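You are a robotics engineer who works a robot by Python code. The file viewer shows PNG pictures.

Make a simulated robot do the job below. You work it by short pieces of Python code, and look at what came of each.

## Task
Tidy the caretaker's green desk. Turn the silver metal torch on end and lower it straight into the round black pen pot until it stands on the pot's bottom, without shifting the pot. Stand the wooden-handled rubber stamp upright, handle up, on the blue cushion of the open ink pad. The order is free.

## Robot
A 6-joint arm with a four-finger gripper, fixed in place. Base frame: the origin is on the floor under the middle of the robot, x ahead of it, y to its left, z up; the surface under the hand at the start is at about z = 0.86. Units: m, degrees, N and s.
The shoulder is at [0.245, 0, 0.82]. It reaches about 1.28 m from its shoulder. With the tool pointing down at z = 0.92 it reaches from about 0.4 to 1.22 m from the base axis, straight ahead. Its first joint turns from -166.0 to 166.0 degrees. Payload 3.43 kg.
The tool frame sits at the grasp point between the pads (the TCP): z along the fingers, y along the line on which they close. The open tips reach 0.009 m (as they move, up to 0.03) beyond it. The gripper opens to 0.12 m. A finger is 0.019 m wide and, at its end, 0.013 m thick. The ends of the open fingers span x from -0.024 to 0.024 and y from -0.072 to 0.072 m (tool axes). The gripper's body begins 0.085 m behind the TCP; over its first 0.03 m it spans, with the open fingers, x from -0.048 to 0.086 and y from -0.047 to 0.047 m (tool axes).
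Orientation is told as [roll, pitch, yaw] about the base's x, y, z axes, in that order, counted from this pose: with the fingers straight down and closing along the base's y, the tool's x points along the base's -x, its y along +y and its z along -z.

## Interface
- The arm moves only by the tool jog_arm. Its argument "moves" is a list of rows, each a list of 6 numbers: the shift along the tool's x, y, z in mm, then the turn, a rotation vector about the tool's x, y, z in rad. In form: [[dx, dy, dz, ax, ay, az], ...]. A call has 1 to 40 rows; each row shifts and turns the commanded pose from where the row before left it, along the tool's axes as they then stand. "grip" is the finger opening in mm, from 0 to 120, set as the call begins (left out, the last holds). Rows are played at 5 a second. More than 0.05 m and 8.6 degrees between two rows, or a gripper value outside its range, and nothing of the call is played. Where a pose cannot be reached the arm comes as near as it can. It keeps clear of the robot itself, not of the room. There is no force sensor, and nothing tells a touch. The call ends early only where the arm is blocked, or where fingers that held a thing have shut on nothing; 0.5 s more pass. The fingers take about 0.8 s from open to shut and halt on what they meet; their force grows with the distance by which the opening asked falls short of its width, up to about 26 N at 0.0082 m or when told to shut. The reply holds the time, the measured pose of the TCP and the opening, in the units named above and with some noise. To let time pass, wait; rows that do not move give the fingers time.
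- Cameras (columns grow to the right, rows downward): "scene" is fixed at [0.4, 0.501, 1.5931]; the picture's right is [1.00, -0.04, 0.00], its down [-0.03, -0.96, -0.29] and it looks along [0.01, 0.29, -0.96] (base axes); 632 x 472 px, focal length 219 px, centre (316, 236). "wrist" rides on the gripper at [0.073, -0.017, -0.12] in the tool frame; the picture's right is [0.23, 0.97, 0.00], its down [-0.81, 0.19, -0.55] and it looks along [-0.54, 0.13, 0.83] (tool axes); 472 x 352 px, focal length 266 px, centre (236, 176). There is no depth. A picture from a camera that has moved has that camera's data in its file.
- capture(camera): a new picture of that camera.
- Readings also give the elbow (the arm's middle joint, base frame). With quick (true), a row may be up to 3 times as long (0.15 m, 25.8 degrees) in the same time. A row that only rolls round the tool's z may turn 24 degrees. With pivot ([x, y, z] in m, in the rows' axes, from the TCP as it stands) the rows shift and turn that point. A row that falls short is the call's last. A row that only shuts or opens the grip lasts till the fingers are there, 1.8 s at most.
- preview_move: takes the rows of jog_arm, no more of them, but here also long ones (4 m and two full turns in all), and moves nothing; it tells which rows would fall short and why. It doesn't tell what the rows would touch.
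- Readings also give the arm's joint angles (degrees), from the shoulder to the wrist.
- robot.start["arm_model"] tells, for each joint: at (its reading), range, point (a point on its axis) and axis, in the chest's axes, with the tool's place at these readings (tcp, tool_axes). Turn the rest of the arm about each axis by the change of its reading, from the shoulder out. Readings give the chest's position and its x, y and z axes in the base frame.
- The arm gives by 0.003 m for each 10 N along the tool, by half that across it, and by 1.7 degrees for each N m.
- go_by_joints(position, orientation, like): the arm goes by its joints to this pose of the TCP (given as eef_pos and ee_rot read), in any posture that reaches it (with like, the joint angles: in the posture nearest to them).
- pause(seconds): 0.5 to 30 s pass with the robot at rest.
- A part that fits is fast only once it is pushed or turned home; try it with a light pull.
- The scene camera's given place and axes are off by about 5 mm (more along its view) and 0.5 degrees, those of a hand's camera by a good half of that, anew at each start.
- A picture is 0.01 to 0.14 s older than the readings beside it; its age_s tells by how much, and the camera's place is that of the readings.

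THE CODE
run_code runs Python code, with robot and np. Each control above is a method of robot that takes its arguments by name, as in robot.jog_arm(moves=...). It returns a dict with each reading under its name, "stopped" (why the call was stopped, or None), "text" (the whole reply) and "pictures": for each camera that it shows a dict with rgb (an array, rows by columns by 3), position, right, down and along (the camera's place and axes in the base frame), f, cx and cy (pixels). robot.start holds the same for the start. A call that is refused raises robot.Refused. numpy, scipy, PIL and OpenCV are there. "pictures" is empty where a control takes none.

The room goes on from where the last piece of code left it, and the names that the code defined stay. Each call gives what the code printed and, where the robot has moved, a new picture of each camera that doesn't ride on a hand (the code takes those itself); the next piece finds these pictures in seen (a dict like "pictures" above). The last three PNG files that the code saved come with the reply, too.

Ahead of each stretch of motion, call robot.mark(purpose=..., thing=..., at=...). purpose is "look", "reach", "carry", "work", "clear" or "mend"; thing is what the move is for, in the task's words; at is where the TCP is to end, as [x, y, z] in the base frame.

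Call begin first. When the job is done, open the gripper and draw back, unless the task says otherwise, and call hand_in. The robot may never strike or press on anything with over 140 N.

Request:
begin()

```text
The code runs in /workdir/runs/start0.
time_s: 0.0
eef_pos: [0.3265, 0.3695, 1.1659]
ee_rot: [0.1, 0.1, -0.1]
gripper_width: 0.1194
joint angles: [-80.4, -17.6, 0.0, 74.5, -0.7, 89.8, 80.3]
elbow: [0.2194, -0.1499, 1.2941]
chest position: [0.257, 0.0001, 0.8164]
chest axes: [[0.9999, 0.0, -0.0132], [0.0, 1.0, 0.0], [0.0132, 0.0, 0.9999]]
at 0 s; pictures: scene
```

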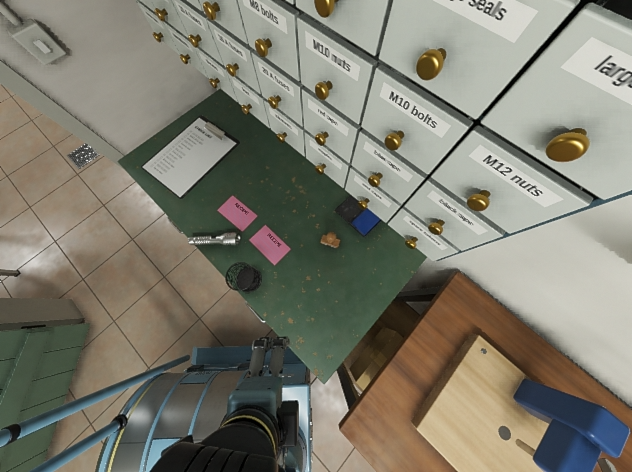

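```python
from PIL import Image
import cv2
print(robot.start.keys())
print(robot.start['text'])
print(robot.start['arm_model'])
s=robot.start['pictures']['scene']
print({k:v for k,v in s.items() if k!='rgb'})
def crop(rgb,box,sc,name):
    Image.fromarray(rgb).crop(box).resize((int((box[2]-box[0])*sc),int((box[3]-box[1])*sc)),Image.LANCZOS).save(name)
crop(s['rgb'],(170,170,410,350),5,'a.png')
r=robot.capture(camera='wrist')
w=r['pictures']['wrist']
print({k:v for k,v in w.items() if k!='rgb'})
crop(w['rgb'],(0,0,472,352),2.5,'w.png')
```

```text
dict_keys(['stopped', 'text', 'time_s', 'eef_pos', 'ee_rot', 'gripper_width', 'joint angles', 'elbow', 'chest position', 'chest axes', 'pictures', 'arm_model'])
time_s: 0.0
eef_pos: [0.3265, 0.3695, 1.1659]
ee_rot: [0.1, 0.1, -0.1]
gripper_width: 0.1194
joint angles: [-80.4, -17.6, 0.0, 74.5, -0.7, 89.8, 80.3]
elbow: [0.2194, -0.1499, 1.2941]
chest position: [0.257, 0.0001, 0.8164]
chest axes: [[0.9999, 0.0, -0.0132], [0.0, 1.0, 0.0], [0.0132, 0.0, 0.9999]]
{'at': [-80.35, -17.59, 0.0, 74.52, -0.67, 89.76, 80.35], 'range': [[-164.0, 164.0], [-52.0, 84.0], [0.0, 0.0], [28.0, 167.0], [-164.0, 164.0], [-115.0, 115.0], [-172.0, 172.0]], 'point': [[-0.0087, 0.0, -0.1566], [-0.0109, 0.0, 0.0034], [-0.0203, -0.0446, 0.1458], [-0.0424, -0.1485, 0.4779], [0.0274, 0.2713, 0.5968], [0.0442, 0.3699, 0.597], [0.0458, 0.37, 0.532]], 'axis': [[0.0132, 0.0, -0.9999], [0.0, 0.0, 0.0], [0.0, 0.0, 0.0], [0.0, 0.0, 0.0], [0.1675, 0.9859, 0.0022], [-0.9856, 0.1675, -0.0247], [0.0255, 0.0022, -0.9997]], 'slides': [False, False, False, False, False, False, False], 'tcp': [0.0504, 0.3704, 0.3541], 'tool_axes': [[-0.9997, -0.0001, -0.0255], [-0.0002, 1.0, 0.0022], [0.0255, 0.0022, -0.9997]]}
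{'position': array([0.4   , 0.501 , 1.5931]), 'right': array([ 0.9994, -0.0358,  0.    ]), 'down': array([-0.0342, -0.9564, -0.2902]), 'along': array([ 0.0104,  0.29  , -0.957 ]), 'f': 218.8, 'cx': 316.0, 'cy': 236.0, 'age_s': 0.091}
{'position': array([0.2553, 0.3537, 1.2843]), 'right': array([-0.2302,  0.9731,  0.0031]), 'down': array([0.8116, 0.1901, 0.5524]), 'along': array([ 0.5369,  0.1297, -0.8336]), 'f': 266.4, 'cx': 236.0, 'cy': 176.0, 'age_s': 0.049}
at 0 s; pictures: a.png, w.png
```

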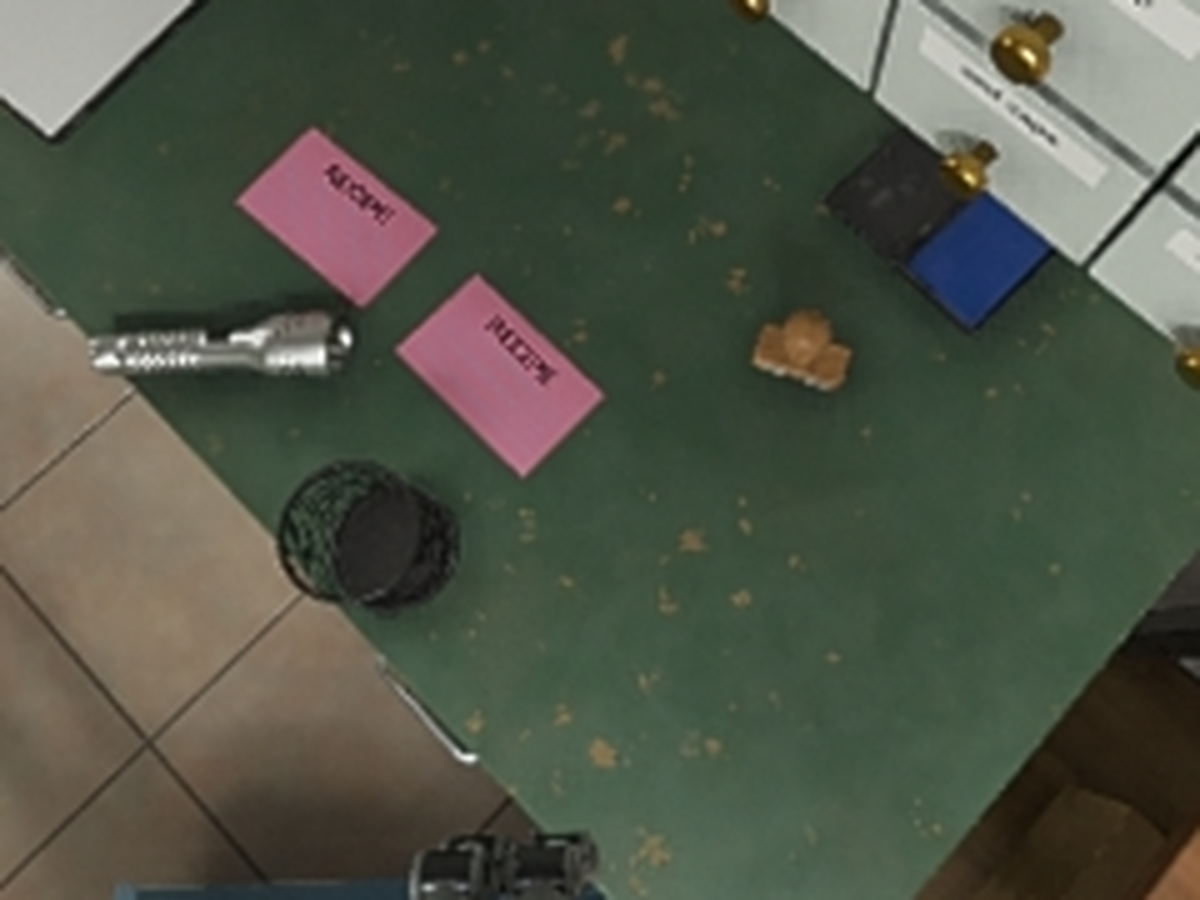

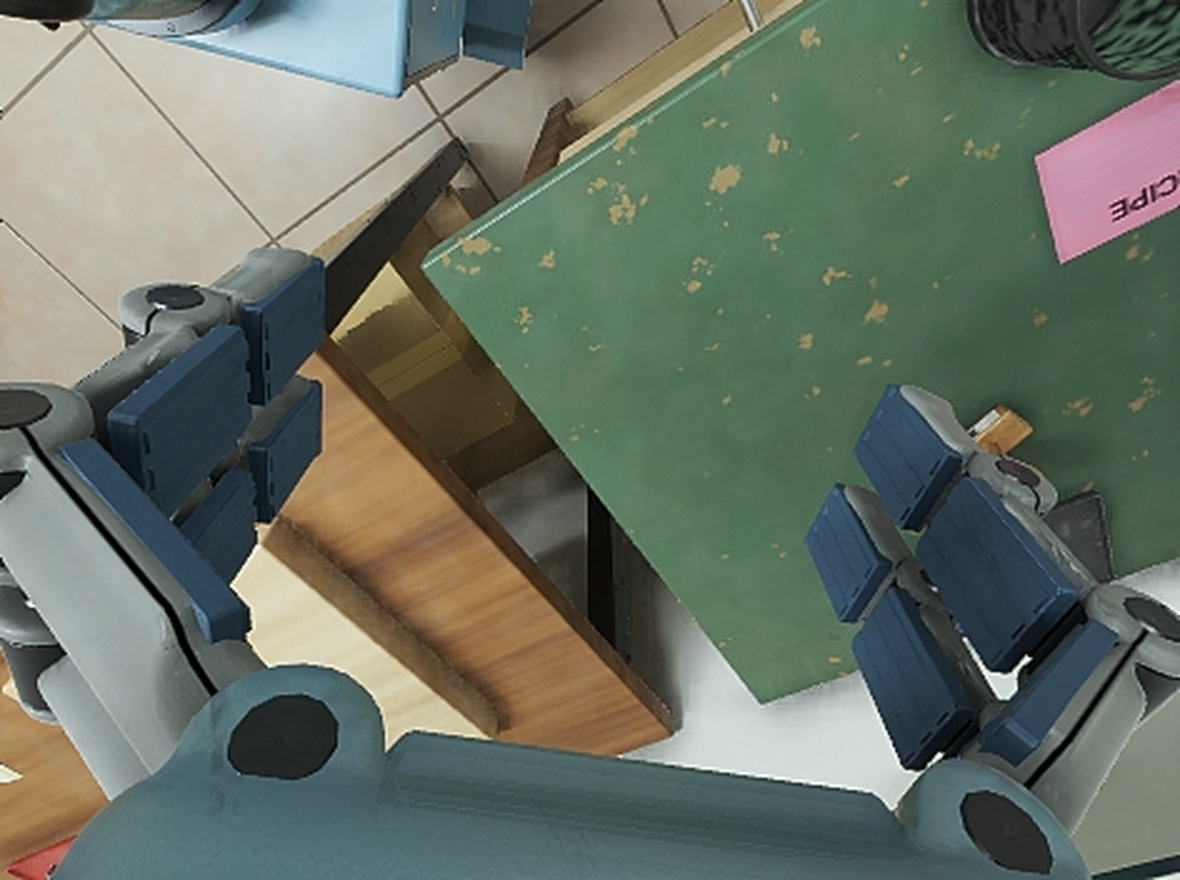

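```python
from scipy.spatial.transform import Rotation as Rot
np.set_printoptions(precision=4,suppress=True,linewidth=150)
def ray(c,u,v):
    d=np.array(c['along'])+np.array(c['right'])*(u-c['cx'])/c['f']+np.array(c['down'])*(v-c['cy'])/c['f']
    return np.array(c['position']),d/np.linalg.norm(d)
def onz(c,u,v,z):
    o,d=ray(c,u,v); return o+d*(z-o[2])/d[2]
def proj(c,p):
    q=np.array(p)-c['position']; z=q@c['along']
    return np.stack([c['cx']+c['f']*(q@c['right'])/z,c['cy']+c['f']*(q@c['down'])/z],-1)
def tri(obs):
    A=np.zeros((3,3));b=np.zeros(3)
    for c,u,v in obs:
        o,d=ray(c,u,v);M=np.eye(3)-np.outer(d,d);A+=M;b+=M@o
    p=np.linalg.solve(A,b)
    return p,[np.round(proj(c,p)-[u,v],1) for c,u,v in obs]
S0=s;W0=w
def sa(x,y): return (170+x/5,170+y/5)
def wa(x,y): return (x/2.5,y/2.5)
for n,a,b in [('card c1',(524,476),(1035,157)),('card c2',(604,397),(1061,263)),('spot',(601,752),(724,179)),('spot2',(692,541),(876,311)),('spot3',(741,598),(806,341)),('sp4',(476,720),(809,37))]:
    print(n,tri([(S0,*sa(*a)),(W0,*wa(*b))]))
print('corner',tri([(S0,324,383),(W0,*wa(424,266))]))
for n,a,z in [('torch tail',(90,355),.875),('torch head',(350,342),.88),('pot bottom',(395,548),.86),('pot top',(350,532),.96),('stamp',(802,362),.87),('pad',(980,262),.87),('lid',(895,200),.87)]:
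    print(n,onz(S0,*sa(*a),z))
for p in [(118,161),(324,383),(218,90),(430,260)]: print(onz(S0,*p,.86))
imgs=[robot.capture(camera='scene')['pictures']['scene']['rgb'].astype(float) for i in range(8)]
avg=np.mean(imgs,0).clip(0,255).astype(np.uint8)
crop(avg,(300,180,400,260),11,'a.png')
crop(avg,(180,215,280,300),11,'b.png')
crop(avg,(0,0,632,472),2.2,'c.png')
```

```text
card c1 (array([0.2692, 0.6226, 0.8749]), [array([0.2, 0.1]), array([ 0.6, -0.5])])
card c2 (array([0.3214, 0.6744, 0.8756]), [array([0., 0.]), array([ 0. , -0.1])])
spot (array([0.3206, 0.4506, 0.8822]), [array([0.3, 0.2]), array([ 0.7, -0.5])])
spot2 (array([0.378 , 0.5768, 0.8739]), [array([-0., -0.]), array([-0., -0.])])
spot3 (array([0.4082, 0.5398, 0.8755]), [array([-0.1, -0.1]), array([-0.2,  0.1])])
sp4 (array([0.2435, 0.4714, 0.8769]), [array([0.5, 0.3]), array([ 1.1, -1. ])])
corner (array([0.414 , 0.2845, 0.8807]), [array([-0.3, -0.9]), array([-1.5,  0.3])])
torch tail [-0.0285  0.7164  0.875 ]
torch head [0.1496 0.7178 0.88  ]
pot bottom [0.1815 0.5807 0.86  ]
pot top [0.1851 0.5798 0.96  ]
stamp [0.4563 0.6955 0.87  ]
pad [0.5855 0.7638 0.87  ]
lid [0.5295 0.8132 0.87  ]
[-0.3543  1.0569  0.86  ]
[0.4153 0.2758 0.86  ]
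[0.002  1.4078 0.86  ]
[0.791  0.6244 0.86  ]
at 0 s; pictures: a.png, b.png, c.png
```

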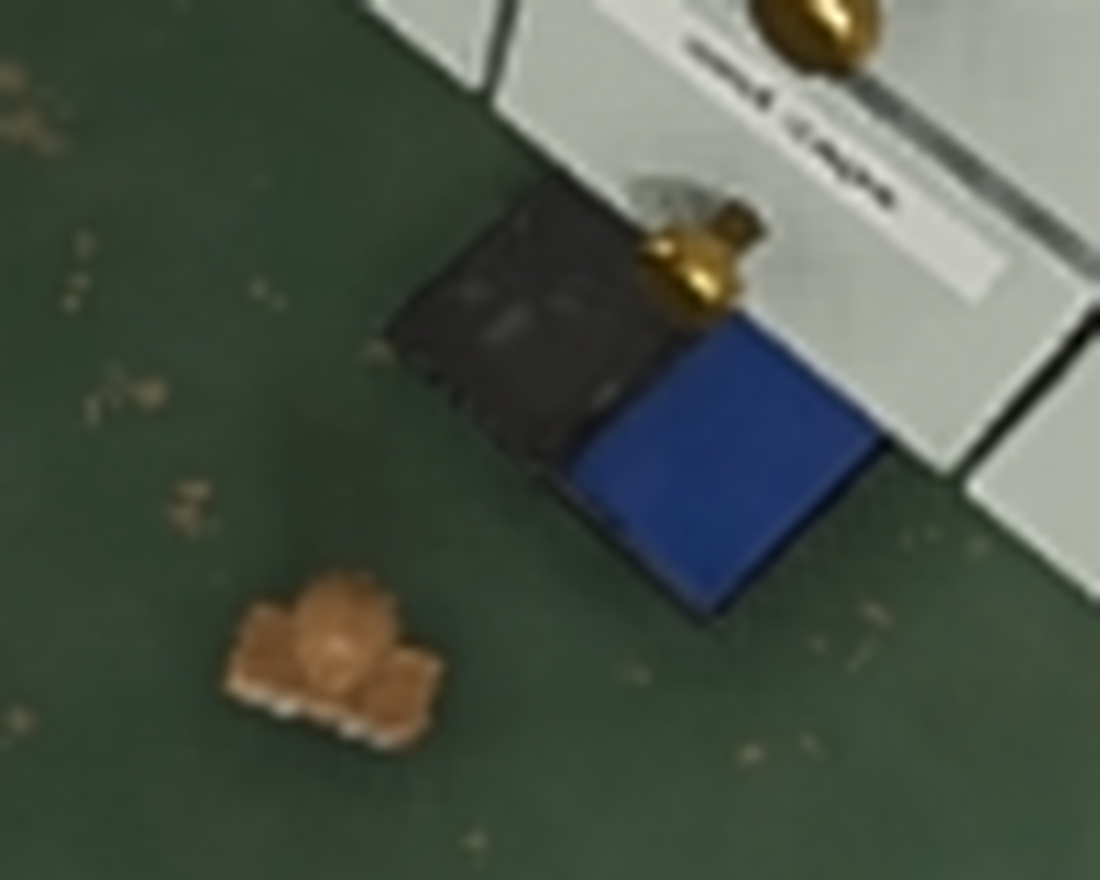

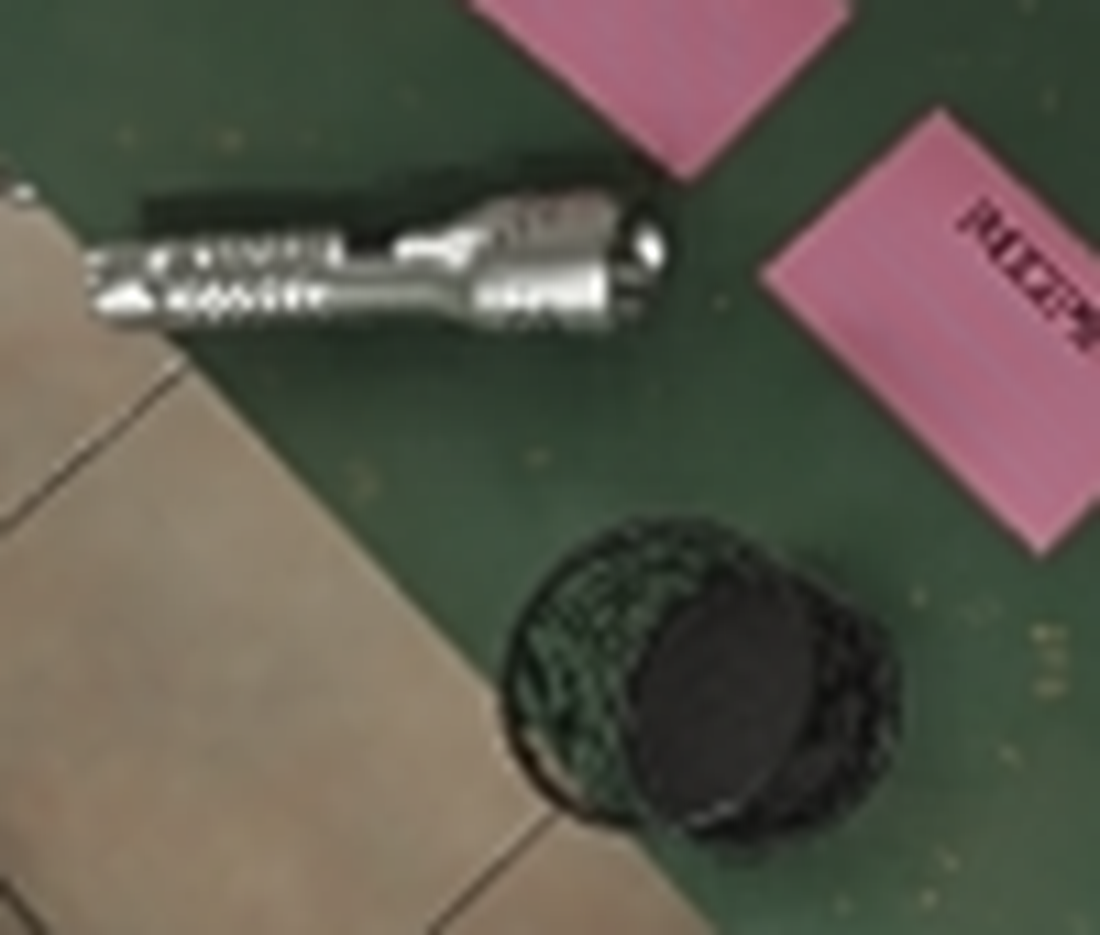

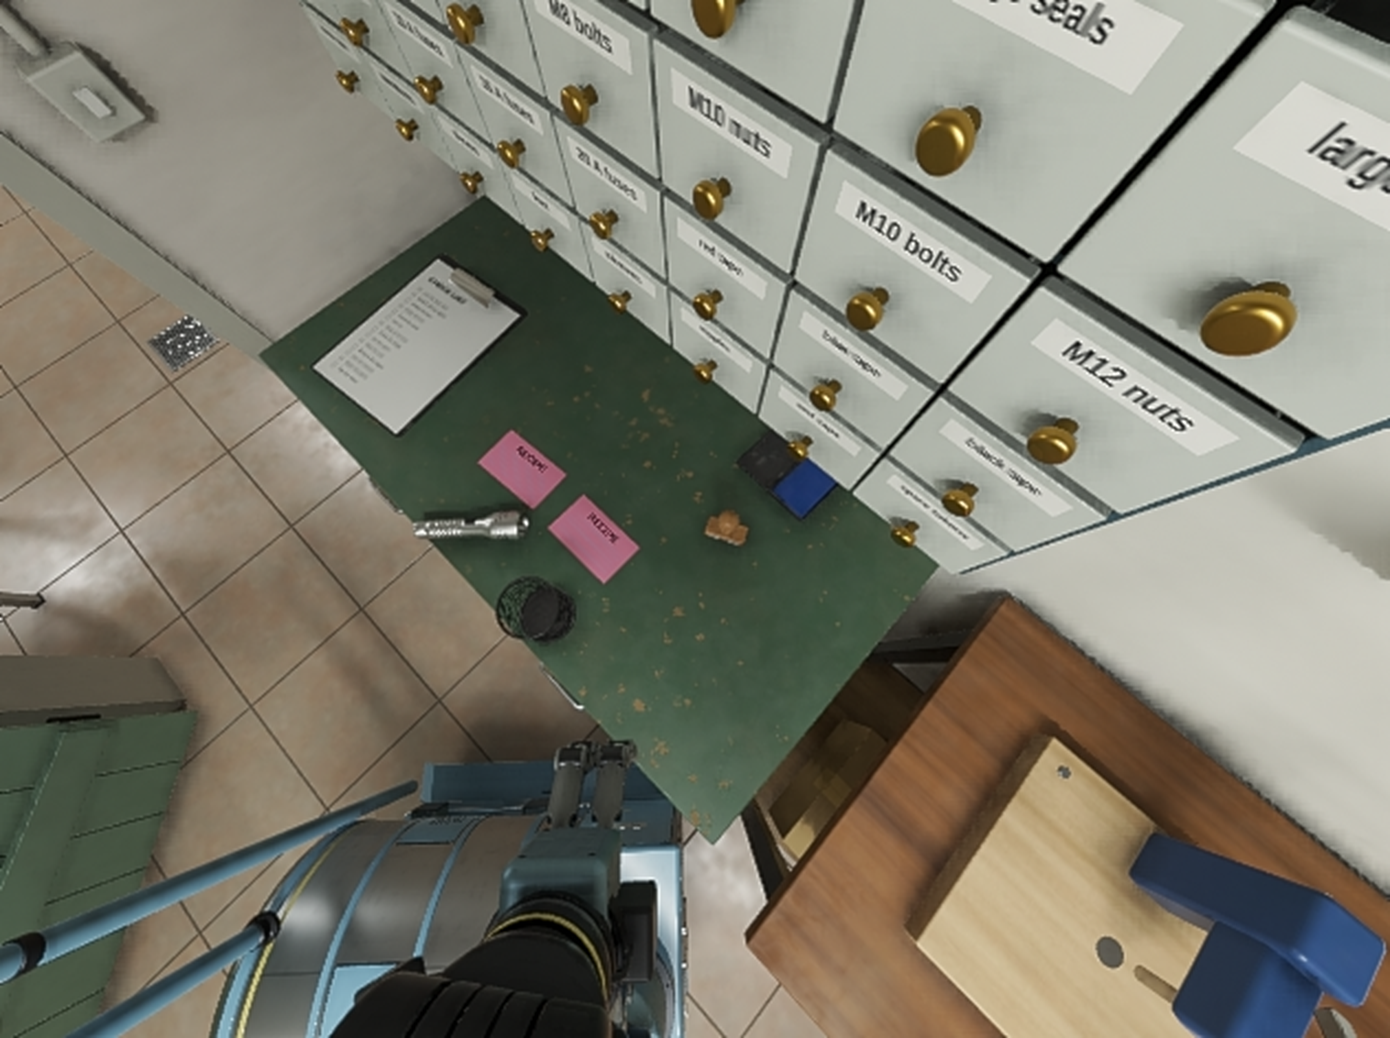

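```python
ZD=0.868
A=onz(S0,324,383,ZD);B=onz(S0,118,161,ZD)
U=(B-A)/np.linalg.norm(B-A);N=np.array([U[1],-U[0],0]);print(U,N,A@N,A@U,B@U)
bc=onz(W0,*wa(762,705),ZD);print('back corner',bc,bc@N,bc@U)
def sc(x,y):return (x/2.2,y/2.2)
def onn(c,u,v,n):
    o,d=ray(c,u,v);return o+d*(n-o@N)/(d@N)
for n in [0.8,0.85,0.9]:
    print('n',n)
    for nm,p in [('BR',(950,573)),('d1',(853,492)),('d2',(758,415)),('d3',(670,346)),('r1',(1010,553)),('r2',(1113,514)),('r3',(1305,445))]:
        q=onn(S0,*sc(*p),n);print('  ',nm,round(q@U,3),round(q[2],3))
def s1(x,y):return (300+x/11,180+y/11)
for nm,p,z in [('pad a',(568,468),.88),('pad b',(708,608),.88),('pad c',(882,432),.88),('pad d',(735,315),.88),('st a',(225,672),.89),('st b',(408,735),.89),('st c',(445,660),.89),('st d',(258,600),.89),('knob',(345,625),.93)]:
    q=onz(S0,*s1(*p),z);print(nm,q,round(q@U,3),round(q@N,3))
crop(W0['rgb'],(360,130,472,260),8,'a.png')
```

```text
[-0.7018  0.7124  0.    ] [0.7124 0.7018 0.    ] 0.49097893854548347 -0.09308514081861345 0.9914069802992366
back corner [0.7989 0.6638 0.868 ] 1.0349513697634958 -0.08776203464350663
n 0.8
   BR -0.009 1.268
   d1 0.076 1.27
   d2 0.166 1.269
   d3 0.258 1.265
   r1 -0.01 1.332
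   r2 -0.009 1.402
   r3 -0.009 1.468
n 0.85
   BR -0.035 1.168
   d1 0.075 1.171
   d2 0.193 1.17
   d3 0.314 1.165
   r1 -0.036 1.252
   r2 -0.035 1.343
   r3 -0.035 1.429
n 0.9
   BR -0.061 1.068
   d1 0.075 1.072
   d2 0.22 1.071
   d3 0.37 1.065
   r1 -0.063 1.172
   r2 -0.061 1.285
   r3 -0.061 1.391
pad a [0.5331 0.7614 0.88  ] 0.168 0.914
pad b [0.5726 0.7138 0.88  ] 0.107 0.909
pad c [0.6336 0.77   0.88  ] 0.104 0.992
pad d [0.5911 0.8118 0.88  ] 0.163 0.991
st a [0.4219 0.6958 0.89  ] 0.2 0.789
st b [0.476  0.6742 0.89  ] 0.146 0.812
st c [0.4888 0.6972 0.89  ] 0.154 0.837
st d [0.4329 0.7183 0.89  ] 0.208 0.812
knob [0.4557 0.6975 0.93  ] 0.177 0.814
at 0 s; pictures: a.png
```

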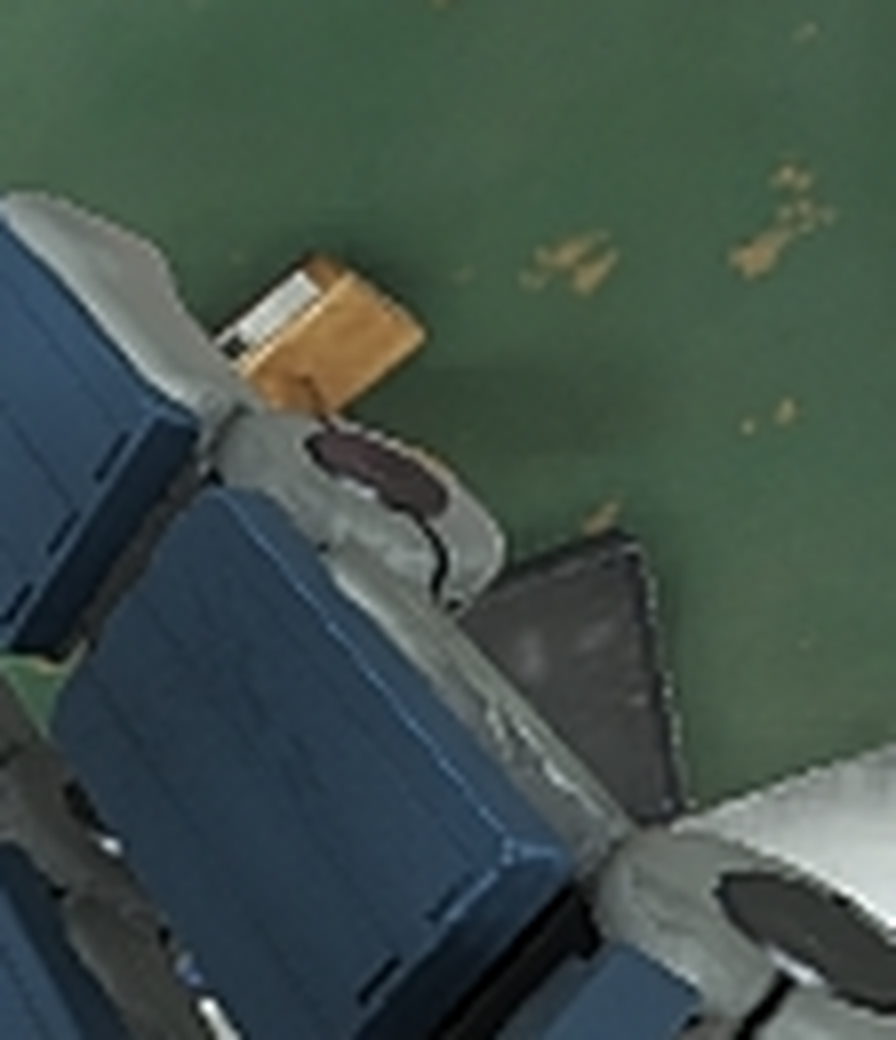

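```python
from scipy.spatial.transform import Slerp, RotationSpline
from scipy.interpolate import CubicSpline, PchipInterpolator
R0=np.diag([-1.,1,-1])
def Rof(rpy): return Rot.from_euler('xyz',rpy,degrees=True).as_matrix()@R0
def Rht(h,t): return Rof([0,-t,h])   # fingers lean by t from straight down toward heading h
def state(n=4):
    rs=[robot.capture(camera='wrist') for i in range(n)]
    p=np.mean([r['eef_pos'] for r in rs],0)
    R=Rot.from_matrix([Rof(r['ee_rot']) for r in rs]).mean().as_matrix()
    return p,R,rs
def shot(cam,n=4):
    ps=[robot.capture(camera=cam)['pictures'][cam] for i in range(n)]
    c=dict(ps[-1]);c['rgb']=np.mean([p['rgb'] for p in ps],0).round().astype(np.uint8)
    for k in ['position','right','down','along']: c[k]=np.mean([p[k] for p in ps],0)
    return c
def plan(start,wps,step=0.035,ang=7.0,ease=True):
    P=np.array([start[0]]+[w[0] for w in wps],float);Rs=Rot.from_matrix([start[1]]+[w[1] for w in wps])
    d=[max(np.linalg.norm(P[i+1]-P[i])/step,np.degrees((Rs[i].inv()*Rs[i+1]).magnitude())/ang,1e-3) for i in range(len(P)-1)]
    T=np.r_[0,np.cumsum(d)]
    fp=PchipInterpolator(T,P) if len(P)>2 else (lambda t:P[0]+np.outer(t/T[-1],P[1]-P[0]))
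    fr=Slerp(T,Rs)
    n=max(int(np.ceil(T[-1]))+(1 if ease else 0),1)
    while True:
        v=np.ones(n)
        if ease and n>=3: v[0]=v[-1]=0.5
        t=np.clip(np.r_[0,np.cumsum(v)]/v.sum()*T[-1],0,T[-1])
        pp=fp(t);rr=fr(t)
        rows=[list(rr[i].inv().apply(pp[i+1]-pp[i])*1000)+list((rr[i].inv()*rr[i+1]).as_rotvec()) for i in range(n)]
        a=np.array(rows)
        if np.linalg.norm(a[:,:3],axis=1).max()<49 and np.degrees(np.linalg.norm(a[:,3:],axis=1).max())<8.5: break
        n+=1
    return a.tolist(),pp,rr
p,R,rs=state(6);print(rs[-1]['text']);CUR=(p,R);print(p,R)
print(Rht(-5,57))
seq=[((0.36,0.60,1.06),Rht(0,48)),((0.38,0.703,0.985),Rht(-5,57)),((0.45,0.697,0.93),Rht(-5,57)),((0.585,0.77,0.945),Rht(58,57)),((0.45,0.62,1.05),Rht(45,50)),((0.02,0.717,1.0),Rht(0,0)),((0.02,0.717,0.89),Rht(0,0)),((0.1,0.68,1.1),Rht(0,-45)),((0.185,0.58,1.13),Rht(-20,-90)),((0.185,0.58,1.0),Rht(-20,-90))]
def longrows(start,seq):
    rows=[];p,R=start
    for q,Q in seq:
        rows.append(list(R.T@(np.array(q)-p)*1000)+list(Rot.from_matrix(R.T@Q).as_rotvec()));p=np.array(q);R=Q
    return rows
r=robot.preview_move(moves=longrows(CUR,seq));print(r)
```

```text
Traceback (most recent call last):
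  File "code4", line 34, in <module>
    p,R,rs=state(6);print(rs[-1]['text']);CUR=(p,R);print(p,R)
           ~~~~~^^^
  File "code4", line 9, in state
    p=np.mean([r['eef_pos'] for r in rs],0)
               ~^^^^^^^^^^^
KeyError: 'eef_pos'
at 0 s; pictures: none, as the robot has not moved
```

```python
print({k:v for k,v in robot.capture(camera='wrist').items() if k!='pictures'})
CUR=(np.array(robot.start['eef_pos']),Rof(robot.start['ee_rot']))
print(Rht(-5,57))
seq=[((0.36,0.60,1.06),Rht(0,48)),((0.38,0.703,0.985),Rht(-5,57)),((0.45,0.697,0.93),Rht(-5,57)),((0.585,0.77,0.945),Rht(58,57)),((0.45,0.62,1.05),Rht(45,50)),((0.02,0.717,1.0),Rht(0,0)),((0.02,0.717,0.89),Rht(0,0)),((0.1,0.68,1.1),Rht(0,-45)),((0.185,0.58,1.13),Rht(-20,-90)),((0.185,0.58,1.0),Rht(-20,-90))]
def longrows(start,seq):
    rows=[];p,R=start
    for q,Q in seq:
        rows.append([float(x) for x in list(R.T@(np.array(q)-p)*1000)+list(Rot.from_matrix(R.T@Q).as_rotvec())]);p=np.array(q);R=Q
    return rows
r=robot.preview_move(moves=longrows(CUR,seq));print(r)
```

```text
{'stopped': None, 'text': 'taken', 'taken': ''}
[[-0.5426  0.0872  0.8355]
 [ 0.0475  0.9962 -0.0731]
 [-0.8387  0.     -0.5446]]
{'stopped': None, 'text': 'every row is in reach', 'every row is in reach': '', 'pictures': {}}
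at 0 s; pictures: scene
```

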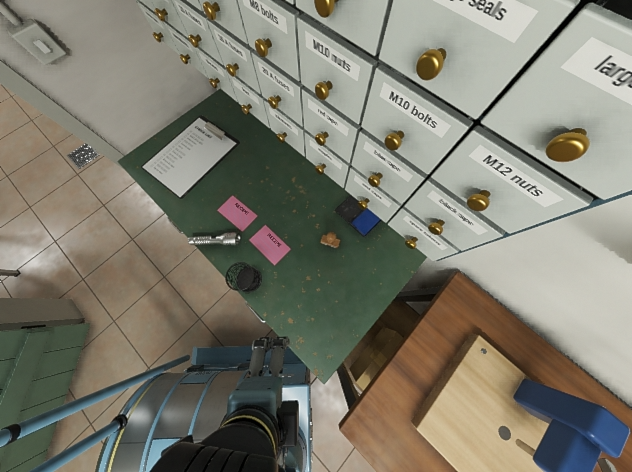

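```python
p0,Rr=CUR
CAM={k:Rr.T@np.array(W0[k]) for k in ['right','down','along']};CAM['position']=Rr.T@(W0['position']-p0)
def camat(p,R):
    c=dict(f=W0['f'],cx=236.,cy=176.)
    for k in ['right','down','along']:c[k]=R@CAM[k]
    c['position']=np.array(p)+R@CAM['position'];return c
def un(u,n,z):return U*u+N*n+np.array([0,0,z])
pts=np.array([(0.456,0.697,0.87),(0.456,0.697,0.93),(0.59,0.77,0.88),un(0.02,0.84,1.18),un(0.135,0.84,1.18),un(-0.04,0.86,1.15)])
for q,h,t in [((0.36,0.60,1.06),0,48),((0.36,0.66,1.02),0,50),((0.37,0.68,1.0),0,55),((0.38,0.703,0.985),-5,57)]:
    print(q,proj(camat(q,Rht(h,t)),pts).round().tolist())
```

```text
(0.36, 0.6, 1.06) [[343.0, 23.0], [336.0, 76.0], [338.0, 101.0], [194.0, 287.0], [274.0, 320.0], [179.0, 253.0]]
(0.36, 0.66, 1.02) [[285.0, 36.0], [275.0, 95.0], [300.0, 110.0], [142.0, 306.0], [210.0, 348.0], [134.0, 267.0]]
(0.37, 0.68, 1.0) [[269.0, 29.0], [256.0, 96.0], [293.0, 103.0], [126.0, 303.0], [188.0, 351.0], [121.0, 262.0]]
(0.38, 0.703, 0.985) [[251.0, 28.0], [236.0, 101.0], [293.0, 103.0], [122.0, 307.0], [173.0, 362.0], [121.0, 265.0]]
at 0 s; pictures: none, as the robot has not moved
```

```python
def go(wps,grip=None,step=0.035,ang=7.0,ease=True,**kw):
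    global CUR,LAST
    rows,pp,rr=plan(CUR,wps,step,ang,ease)
    pv=robot.preview_move(moves=rows)
    if 'every row is in reach' not in pv['text']:
        print('NOT MOVED',pv['text']);return None
    a=dict(moves=rows,**kw)
    if grip is not None:a['grip']=grip
    r=robot.jog_arm(**a);LAST=r
    CUR=(np.array(wps[-1][0],float),np.array(wps[-1][1]))
    e=np.array(r['eef_pos'])-CUR[0];er=np.degrees(Rot.from_matrix(Rof(r['ee_rot'])@CUR[1].T).as_rotvec())
    print(len(rows),'rows; stopped',r['stopped'],'pos',r['eef_pos'],'rot',r['ee_rot'],'w',r['gripper_width'],'err',e*1000,er,'J',r['joint angles'])
    if r['stopped']: CUR=(np.array(r['eef_pos']),Rof(r['ee_rot']));print(r['text'])
    return r
robot.mark(purpose='reach',thing='wooden-handled rubber stamp',at=[0.45,0.697,0.93])
r=go([((0.36,0.665,1.03),Rht(3,53))])
W1=shot('wrist');crop(W1['rgb'],(0,0,472,352),2.5,'w.png')
```

```text
11 rows; stopped None pos [0.3578, 0.6668, 1.031] rot [0.0, -53.3, 3.1] w 0.1194 err [-2.2  1.8  1. ] [ 0.016  -0.2996  0.1   ] J [-98.4, 16.1, 0.0, 105.7, -53.9, 94.3, 93.1]
at 3 s; pictures: scene, w.png
```

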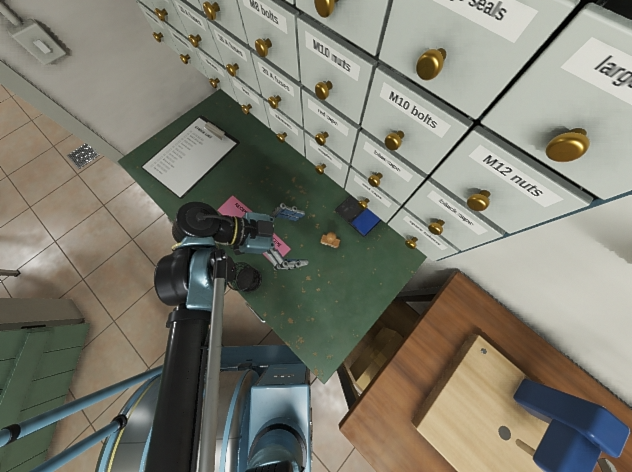

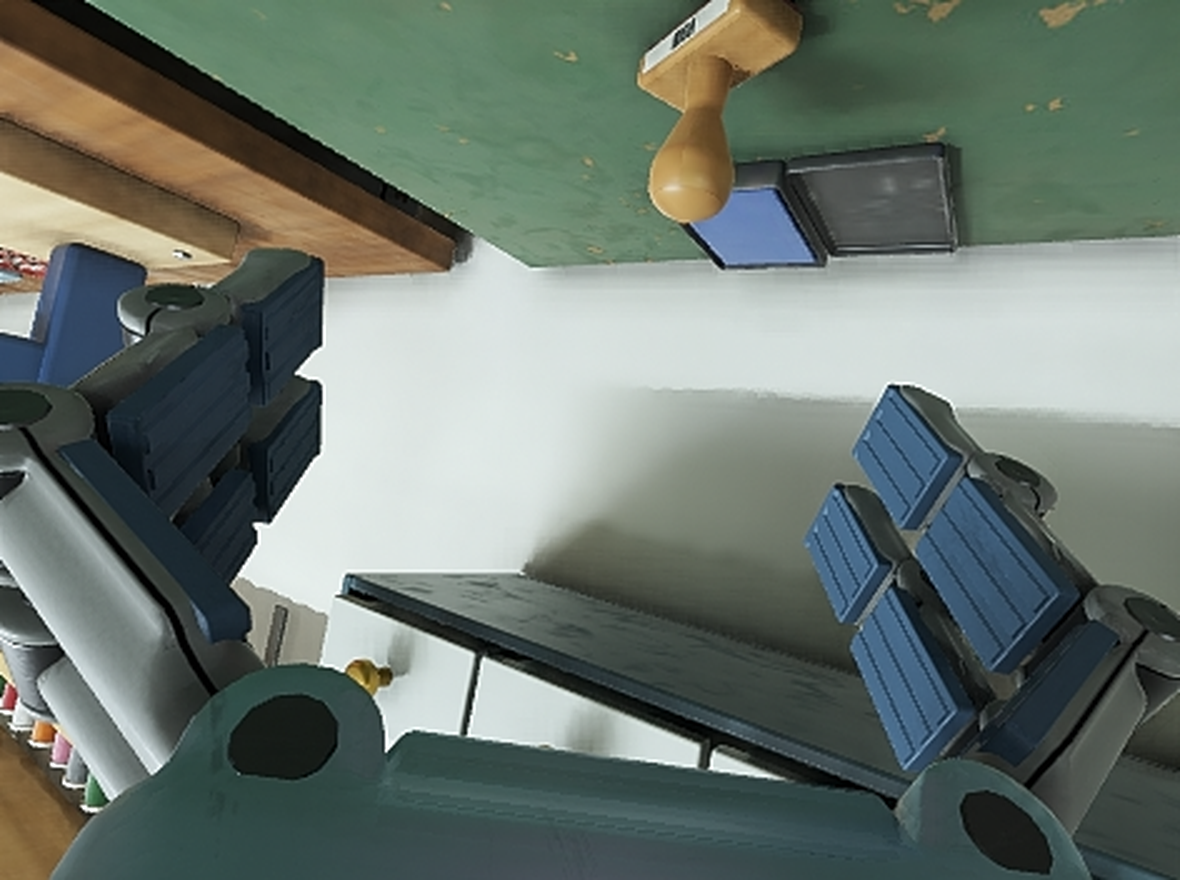

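```python
S1=shot('scene',6)
def pr(nm,obs):
    p,e=tri(obs);print(nm,p,'u %.3f n %.3f'%(p@U,p@N),e);return p
pr('cab BR',[(S0,*sc(950,573)),(W1,*wa(335,597))])
pr('cab d1',[(S0,*sc(853,492)),(W1,*wa(478,657))])
pr('cab d2',[(S0,*sc(758,415)),(W1,*wa(706,743))])
pr('knob',[(S0,*sc(903,535)),(W1,*wa(362,677))])
pr('stamp knob',[(S0,*s1(345,625)),(W1,*wa(691,181))])
pr('lid corner',[(S0,*s1(385,328)),(W1,*wa(946,146)),(W0,360+632/8,130+535/8)])
pr('desk corner',[(W1,*wa(529,267)),(W0,*wa(762,705))])
pr('spot',[(S0,*s1(377,350)),(W1,*wa(934,135)),(W0,360+602/8,130+515/8)])
crop(W1['rgb'],(240,0,400,120),7,'a.png')
crop(S1['rgb'],(140,180,400,330),5,'b.png')
print(W1['position'],camat(*CUR)['position'])
```

```text
cab BR [0.6481 0.581  1.1362] u -0.041 n 0.869 [array([ 0., -2.]), array([-2.7, -0.9])]
cab d1 [0.5647 0.6663 1.1367] u 0.078 n 0.870 [array([-0.3, -1.7]), array([-2.7, -1.4])]
cab d2 [0.4753 0.756  1.1336] u 0.205 n 0.869 [array([-0.4, -0.7]), array([-1.7, -1.3])]
knob [0.5958 0.6115 1.1643] u 0.017 n 0.854 [array([-0.1, -1.3]), array([-1.8, -0.7])]
stamp knob [0.456  0.7027 0.9232] u 0.181 n 0.818 [array([-0.1, -0.9]), array([-2.9, -1.5])]
lid corner [0.4791 0.8214 0.8659] u 0.249 n 0.918 [array([-0.3, -1. ]), array([-3.1,  0.4]), array([-0.6, -1. ])]
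desk corner [0.806  0.6678 0.8624] u -0.090 n 1.043 [array([0.1, 0.1]), array([-0.1, -0.1])]
spot [0.4767 0.8137 0.8638] u 0.245 n 0.911 [array([-0.1, -0.8]), array([-2.6,  0.1]), array([-0.2, -0.8])]
[0.2209 0.6427 1.0434] [0.2236 0.6421 1.0442]
at 3 s; pictures: a.png, b.png
```

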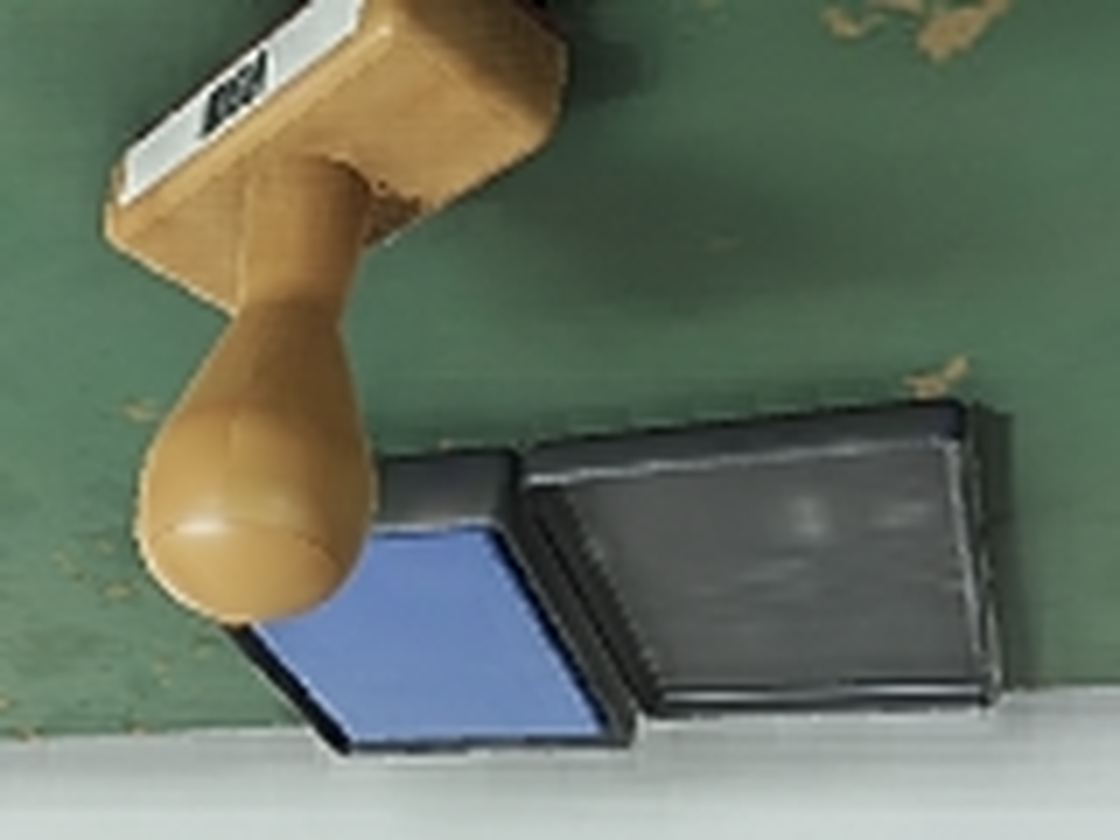

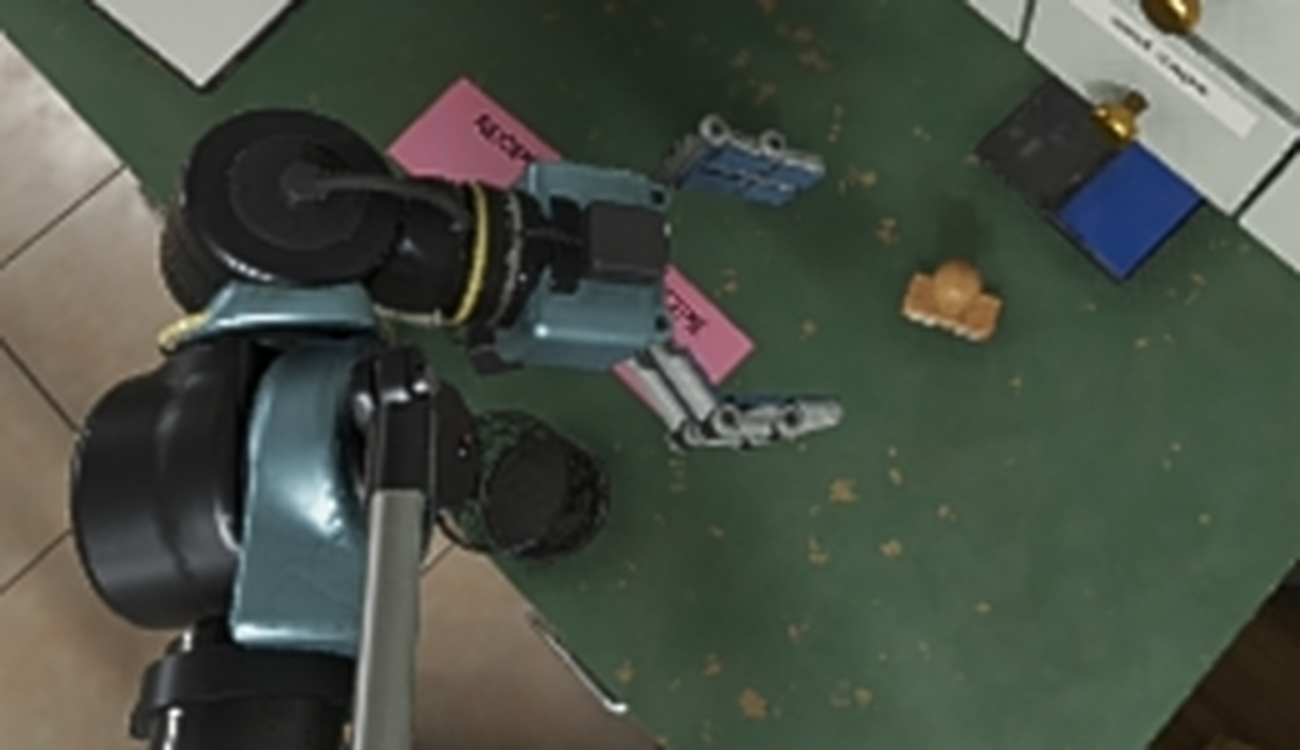

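```python
from scipy.optimize import least_squares
S0=dict(S0);S0['rgb']=avg
def ortho(c,x0,x1,y0,y1,z,res=0.001):
    xs=np.arange(x0,x1,res);ys=np.arange(y1,y0,-res);X,Y=np.meshgrid(xs,ys)
    P=np.stack([X,Y,np.full_like(X,z)],-1);uv=proj(c,P)-0.5
    uv[((P-c['position'])@c['along'])<0.01]=-10
    return cv2.remap(c['rgb'],uv[...,0].astype('f4'),uv[...,1].astype('f4'),cv2.INTER_CUBIC)
im=np.hstack([ortho(c,0.15,0.7,0.25,0.95,0.865) for c in (S0,W0,W1)]);Image.fromarray(im).save('a.png')
tc=camat([0,0,0],np.eye(3))
FING=[((.024,.06,.009),(892,386)),((.005,.06,.009),(852,450)),((-.005,.06,.009),(836,486)),((-.024,.06,.009),(805,540)),((.024,-.06,.009),(323,262)),((.005,-.06,.009),(324,340)),((-.005,-.06,.009),(321,383)),((-.024,-.06,.009),(322,447))]
for p,q in FING: print(proj(tc,p)*2.5,q)
for q in [(962,458),(905,528),(893,565),(842,622)]:
    o,d=ray(tc,*wa(*q));print(o+d*(0.06-o[1])/d[1])
```

```text
[884.7435 357.5469] (892, 386)
[845.4903 430.7766] (852, 450)
[826.8854 465.4854] (836, 486)
[794.8367 525.2747] (805, 540)
[303.1352 225.1084] (323, 262)
[303.1244 316.638 ] (324, 340)
[303.1193 359.4952] (321, 383)
[303.1106 432.5435] (322, 447)
[ 0.0233  0.06   -0.027 ]
[ 0.0054  0.06   -0.0248]
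[-0.0015  0.06   -0.0275]
[-0.0211  0.06   -0.0245]
at 3 s; pictures: a.png
```

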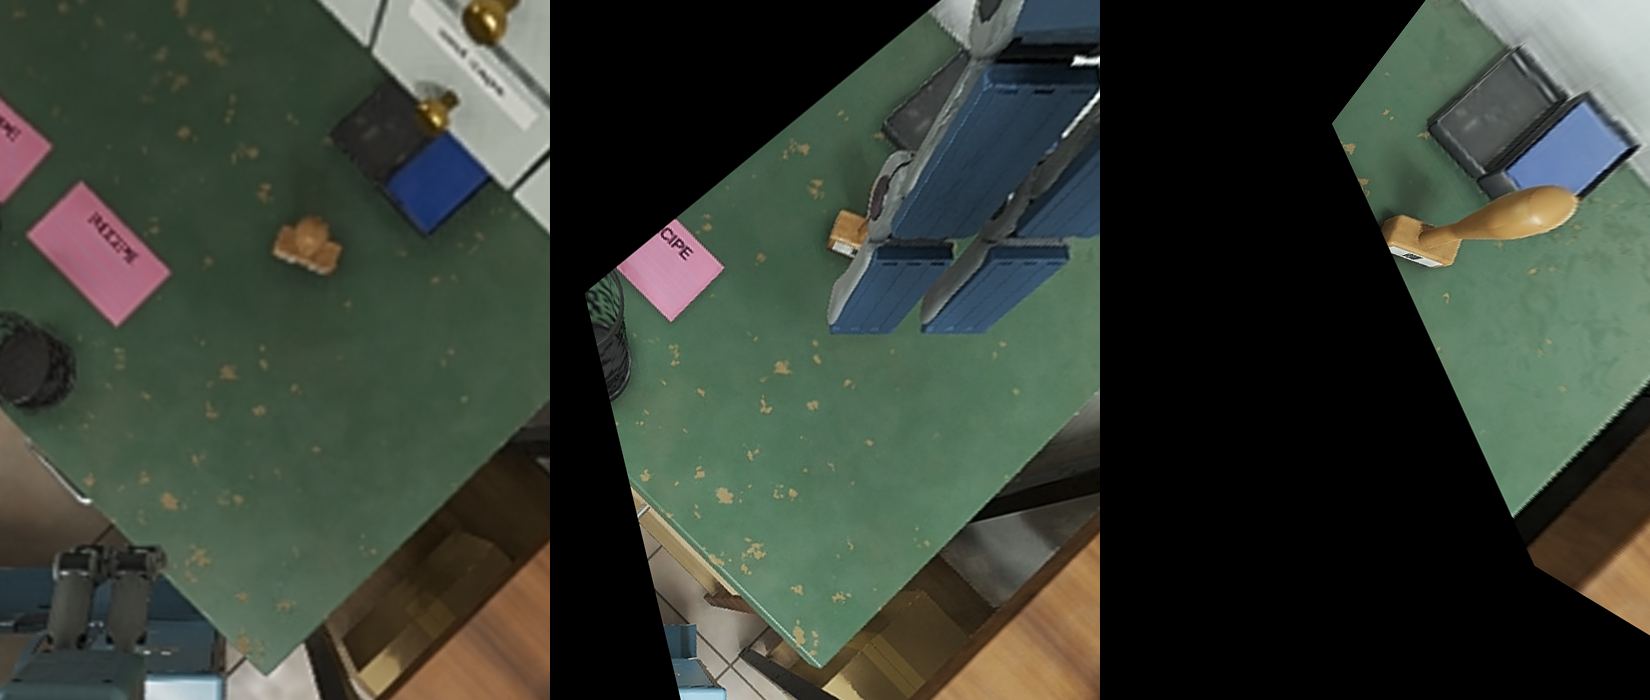

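```python
VIEWS={'S0':S0,'W0':W0,'W1':W1}
def feat(c,x,y,h,z):
    o=ortho(c,x-h,x+h-1e-6,y-h+1e-6,y+h,z,0.0005).astype('f4')
    if (o.sum(-1)==0).mean()>0.35:return None
    f=np.log(o[...,0]+20)-np.log(o[...,1]+20);m=o.sum(-1)==0;f[m]=np.median(f[~m])
    return cv2.GaussianBlur(f,(0,0),3)
def match(a,b,x,y,z=0.865,h=0.013,srch=0.012):
    t=feat(a,x,y,h,z);I=feat(b,x,y,h+srch,z)
    if t is None or I is None:return None
    m=cv2.matchTemplate(I,t,cv2.TM_CCOEFF_NORMED);_,v,_,(i,j)=cv2.minMaxLoc(m);k=(m.shape[0]-1)/2
    if v<0.72 or min(i,j)==0 or max(i,j)==2*k:return None
    return proj(b,[x+(i-k)*.0005,y-(j-k)*.0005,z]),v,((i-k)*.5,-(j-k)*.5)
seeds=[(228,372),(260,410),(211,410),(170,500),(236,500),(197,456),(144,480),(198,558),(120,358),(264,190),(245,152),(208,261),(347,305),(265,360),(296,390),(316,447),(285,605),(243,598),(450,352),(464,399),(436,280),(288,120),(117,324),(170,272),(90,483),(184,133),(215,72),(190,28),(82,183),(28,236),(50,146),(85,328),(175,222),(474,238)]
SEEDS=[(0.15+a/1000,0.95-b/1000) for a,b in seeds]
TR=[]
for x,y in SEEDS:
    ob=[('S0',*proj(S0,[x,y,.865]))]
    for k in ['W0','W1']:
        m=match(S0,VIEWS[k],x,y)
        if m: ob.append((k,*m[0]));print(k,round(x,3),round(y,3),round(m[1],2),m[2])
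    if len(ob)>1:TR.append((True,ob))
TR+= [(True,[('W1',*wa(529,267)),('W0',*wa(762,705))]),
 (False,[('S0',*sc(950,573)),('W1',*wa(335,597))]),(False,[('S0',*sc(853,492)),('W1',*wa(478,657))]),(False,[('S0',*sc(758,415)),('W1',*wa(706,743))]),
 (False,[('S0',*s1(345,625)),('W1',*wa(691,181))])]
def adj(c,d):
    M=np.stack([c['right'],c['down'],c['along']],1);M2=M@Rot.from_rotvec(d[3:6]).as_matrix()
    o=dict(c);o['position']=c['position']+M@d[:3];o['right'],o['down'],o['along']=M2.T;return o
def bundle(TR,zprior=(0.86,0.006)):
    ws=[k for k in VIEWS if k[0]=='W']
    X0=[tri([(VIEWS[k],u,v) for k,u,v in ob])[0] for pl,ob in TR]
    nb=17+6*len(ws)
    def cams(x):
        C={'S0':adj(S0,x[:6])}
        for i,k in enumerate(ws):C[k]=adj(VIEWS[k],x[6:12]+x[17+6*i:23+6*i])
        return C
    def res(x):
        C=cams(x);P=x[nb:].reshape(-1,3)
        r=[x[:6]/[.004,.004,.008,.007,.007,.007],x[6:12]/[.0025,.0025,.004,.004,.004,.004],[(x[12]-zprior[0])/zprior[1]],x[13:17]/[.001,.001,.0007,.003],x[17:nb]/np.tile([.0006]*3+[.0015]*3,len(ws))]
        t=adj(tc,x[6:12])
        for p,q in FING:
            pp=[p[0]+np.sign(p[0])*(x[13] if abs(p[0])>.01 else x[14]),p[1]+np.sign(p[1])*x[15],0.007+x[16]]
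            r.append((proj(t,pp)-np.array(q)/2.5)/1.2)
        for (pl,ob),p in zip(TR,P):
            if pl:r.append([(p[2]-x[12])/.0003])
            for k,u,v in ob:r.append((proj(C[k],p)-[u,v])/((0.3 if k=='S0' else 0.6)*(1 if pl else 2)))
        return np.concatenate(r)
    x0=np.r_[np.zeros(12),0.86,np.zeros(nb-13),np.ravel(X0)]
    s=least_squares(res,x0,loss='soft_l1',f_scale=2,x_scale=0.003)
    sd=np.sqrt(np.diag(np.linalg.inv(s.jac.T@s.jac)))
    print('scene',s.x[:6],'\nwrist',s.x[6:12],'\nz',s.x[12],sd[12],'fing',s.x[13:17],'rms',np.sqrt(np.mean(s.fun**2)),'max',abs(s.fun).max());print(sd[:12])
    return s.x,cams(s.x),s.x[nb:].reshape(-1,3)
X,C,P=bundle(TR);print(P[-5:])
```

```text
W0 0.378 0.578 0.98 (3.5, 5.0)
W0 0.41 0.54 0.97 (3.5, 5.5)
W0 0.361 0.54 0.95 (4.5, 5.0)
W0 0.32 0.45 0.98 (5.5, 5.5)
W0 0.386 0.45 0.95 (4.5, 6.0)
W0 0.347 0.494 0.93 (4.5, 5.0)
W0 0.294 0.47 0.96 (5.5, 5.5)
W0 0.348 0.392 0.95 (5.5, 6.5)
W0 0.27 0.592 0.93 (4.5, 3.5)
W0 0.414 0.76 0.97 (1.5, 4.5)
W0 0.395 0.798 0.95 (1.0, 4.0)
W0 0.358 0.689 0.96 (2.5, 3.5)
W1 0.497 0.645 0.91 (-2.0, 7.5)
W0 0.415 0.59 0.93 (3.5, 4.5)
W0 0.446 0.56 0.96 (3.5, 6.0)
W0 0.466 0.503 0.96 (3.0, 6.5)
W0 0.435 0.345 0.97 (5.0, 8.5)
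W0 0.393 0.352 0.96 (5.0, 7.5)
W0 0.6 0.598 0.95 (2.0, 7.5)
W1 0.6 0.598 0.83 (-2.0, 10.0)
W0 0.614 0.551 0.96 (2.5, 7.5)
W1 0.614 0.551 0.94 (-1.5, 10.5)
W1 0.586 0.67 0.94 (-3.0, 9.0)
W0 0.438 0.83 0.93 (1.0, 4.0)
W1 0.438 0.83 0.84 (-3.5, 5.0)
W0 0.267 0.626 0.98 (4.0, 6.5)
W0 0.32 0.678 0.98 (1.5, 4.5)
W0 0.24 0.467 0.94 (6.0, 5.0)
W0 0.235 0.622 0.79 (4.5, 2.5)
W0 0.325 0.728 0.91 (1.0, 2.5)
scene [ 0.0009  0.0005  0.0043  0.0028 -0.0018 -0.0074] 
wrist [-0.0025 -0.0039 -0.0025  0.002  -0.0029  0.0003] 
z 0.8587037835175673 0.0017238806693841958 fing [-0.0014  0.0001 -0.0003  0.001 ] rms 0.33485701421864233 max 1.5892599941442618
[0.003  0.0024 0.0025 0.0036 0.0042 0.0033 0.0005 0.0011 0.0014 0.003  0.0026 0.0024]
[[0.8036 0.6626 0.8587]
 [0.647  0.5804 1.1338]
 [0.5642 0.6652 1.1348]
 [0.4753 0.7548 1.1321]
 [0.456  0.7022 0.9195]]
at 3 s; pictures: none, as the robot has not moved
```

```python
ZD=X[12]
def w1(x,y):return (240+x/7,y/7)
pr('st a',[(C['S0'],*s1(225,672)),(C['W1'],*w1(385,28)),(C['W0'],360+350/8,130+273/8)])
pr('st d',[(C['S0'],*s1(258,600)),(C['W1'],*w1(558,130)),(C['W0'],360+428/8,130+338/8)])
pr('st b',[(C['S0'],*s1(415,732)),(C['W1'],*w1(103,232))])
pr('pad a',[(C['S0'],*s1(568,468)),(C['W1'],*w1(490,529))])
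for z in [.874,.877]:
  for nm,c,p in [('a','W1',w1(490,529)),('far l','W1',w1(606,735)),('far r','W1',w1(352,743)),('a','S0',s1(568,468)),('b','S0',s1(708,606)),('c','S0',s1(880,432)),('edge','W1',w1(247,626))]:
    q=onz(C[c],*p,z);print(nm,c,q,round(q@U,4),round(q@N,4))
k=P[-1];print('knob dia',np.linalg.norm(np.cross(ray(C['W1'],*w1(138,505))[1],ray(C['W1'],*w1(375,505))[1]))*np.linalg.norm(k-C['W1']['position']))
for z in np.arange(.86,.945,.01):print(round(z,3),(proj(C['W1'],[k[0],k[1],z])-[240,0])*7)
q=onz(C['W1'],*w1(512,450),ZD);print(q,q@U,q@N)
for z in [.87,.875,.88]:print((proj(C['W1'],[q[0],q[1],z])-[240,0])*7)
```

```text
st a [0.4218 0.6997 0.875 ] u 0.202 n 0.792 [array([-0. ,  0.6]), array([ 1.8, -0.5]), array([0.4, 0.7])]
st d [0.4327 0.726  0.8732] u 0.213 n 0.818 [array([-0.1, -0.2]), array([-0.3,  0.4]), array([-0.4, -0.2])]
st b [0.4794 0.6798 0.8738] u 0.148 n 0.819 [array([0. , 0.5]), array([1.4, 0.8])]
pad a [0.5331 0.767  0.8722] u 0.172 n 0.918 [array([-0. , -0.1]), array([-0.1, -0.1])]
a W1 [0.5298 0.7658 0.874 ] 0.1737 0.9149
far l W1 [0.6032 0.8314 0.874 ] 0.169 1.0132
far r W1 [0.6456 0.7871 0.874 ] 0.1076 1.0123
a S0 [0.5328 0.7661 0.874 ] 0.1718 0.9172
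b S0 [0.5729 0.7192 0.874 ] 0.1103 0.9128
c S0 [0.633  0.7755 0.874 ] 0.1082 0.9951
edge W1 [0.5964 0.7423 0.874 ] 0.1102 0.9458
a W1 [0.5242 0.7635 0.877 ] 0.176 0.9093
far l W1 [0.5962 0.8279 0.877 ] 0.1714 1.0058
far r W1 [0.6379 0.7844 0.877 ] 0.1111 1.005
a S0 [0.5323 0.765  0.877 ] 0.1714 0.916
b S0 [0.5722 0.7183 0.877 ] 0.1101 0.9117
c S0 [0.632  0.7743 0.877 ] 0.1081 0.9936
edge W1 [0.5895 0.7404 0.877 ] 0.1137 0.9396
knob dia 0.03163752351014626
0.86 [330.1942  94.6016]
0.87 [317.8326 162.9802]
0.88 [305.4034 231.7326]
0.89 [292.9061 300.8619]
0.9 [280.3401 370.3711]
0.91 [267.7049 440.2634]
0.92 [254.9998 510.542 ]
0.93 [242.2244 581.2101]
0.94 [229.3779 652.2709]
[0.5294 0.7672 0.8587] 0.1750385777172084 0.9155481875063353
[502.0201 509.1103]
[497.533  535.3342]
[493.0368 561.6121]
at 3 s; pictures: none, as the robot has not moved
```

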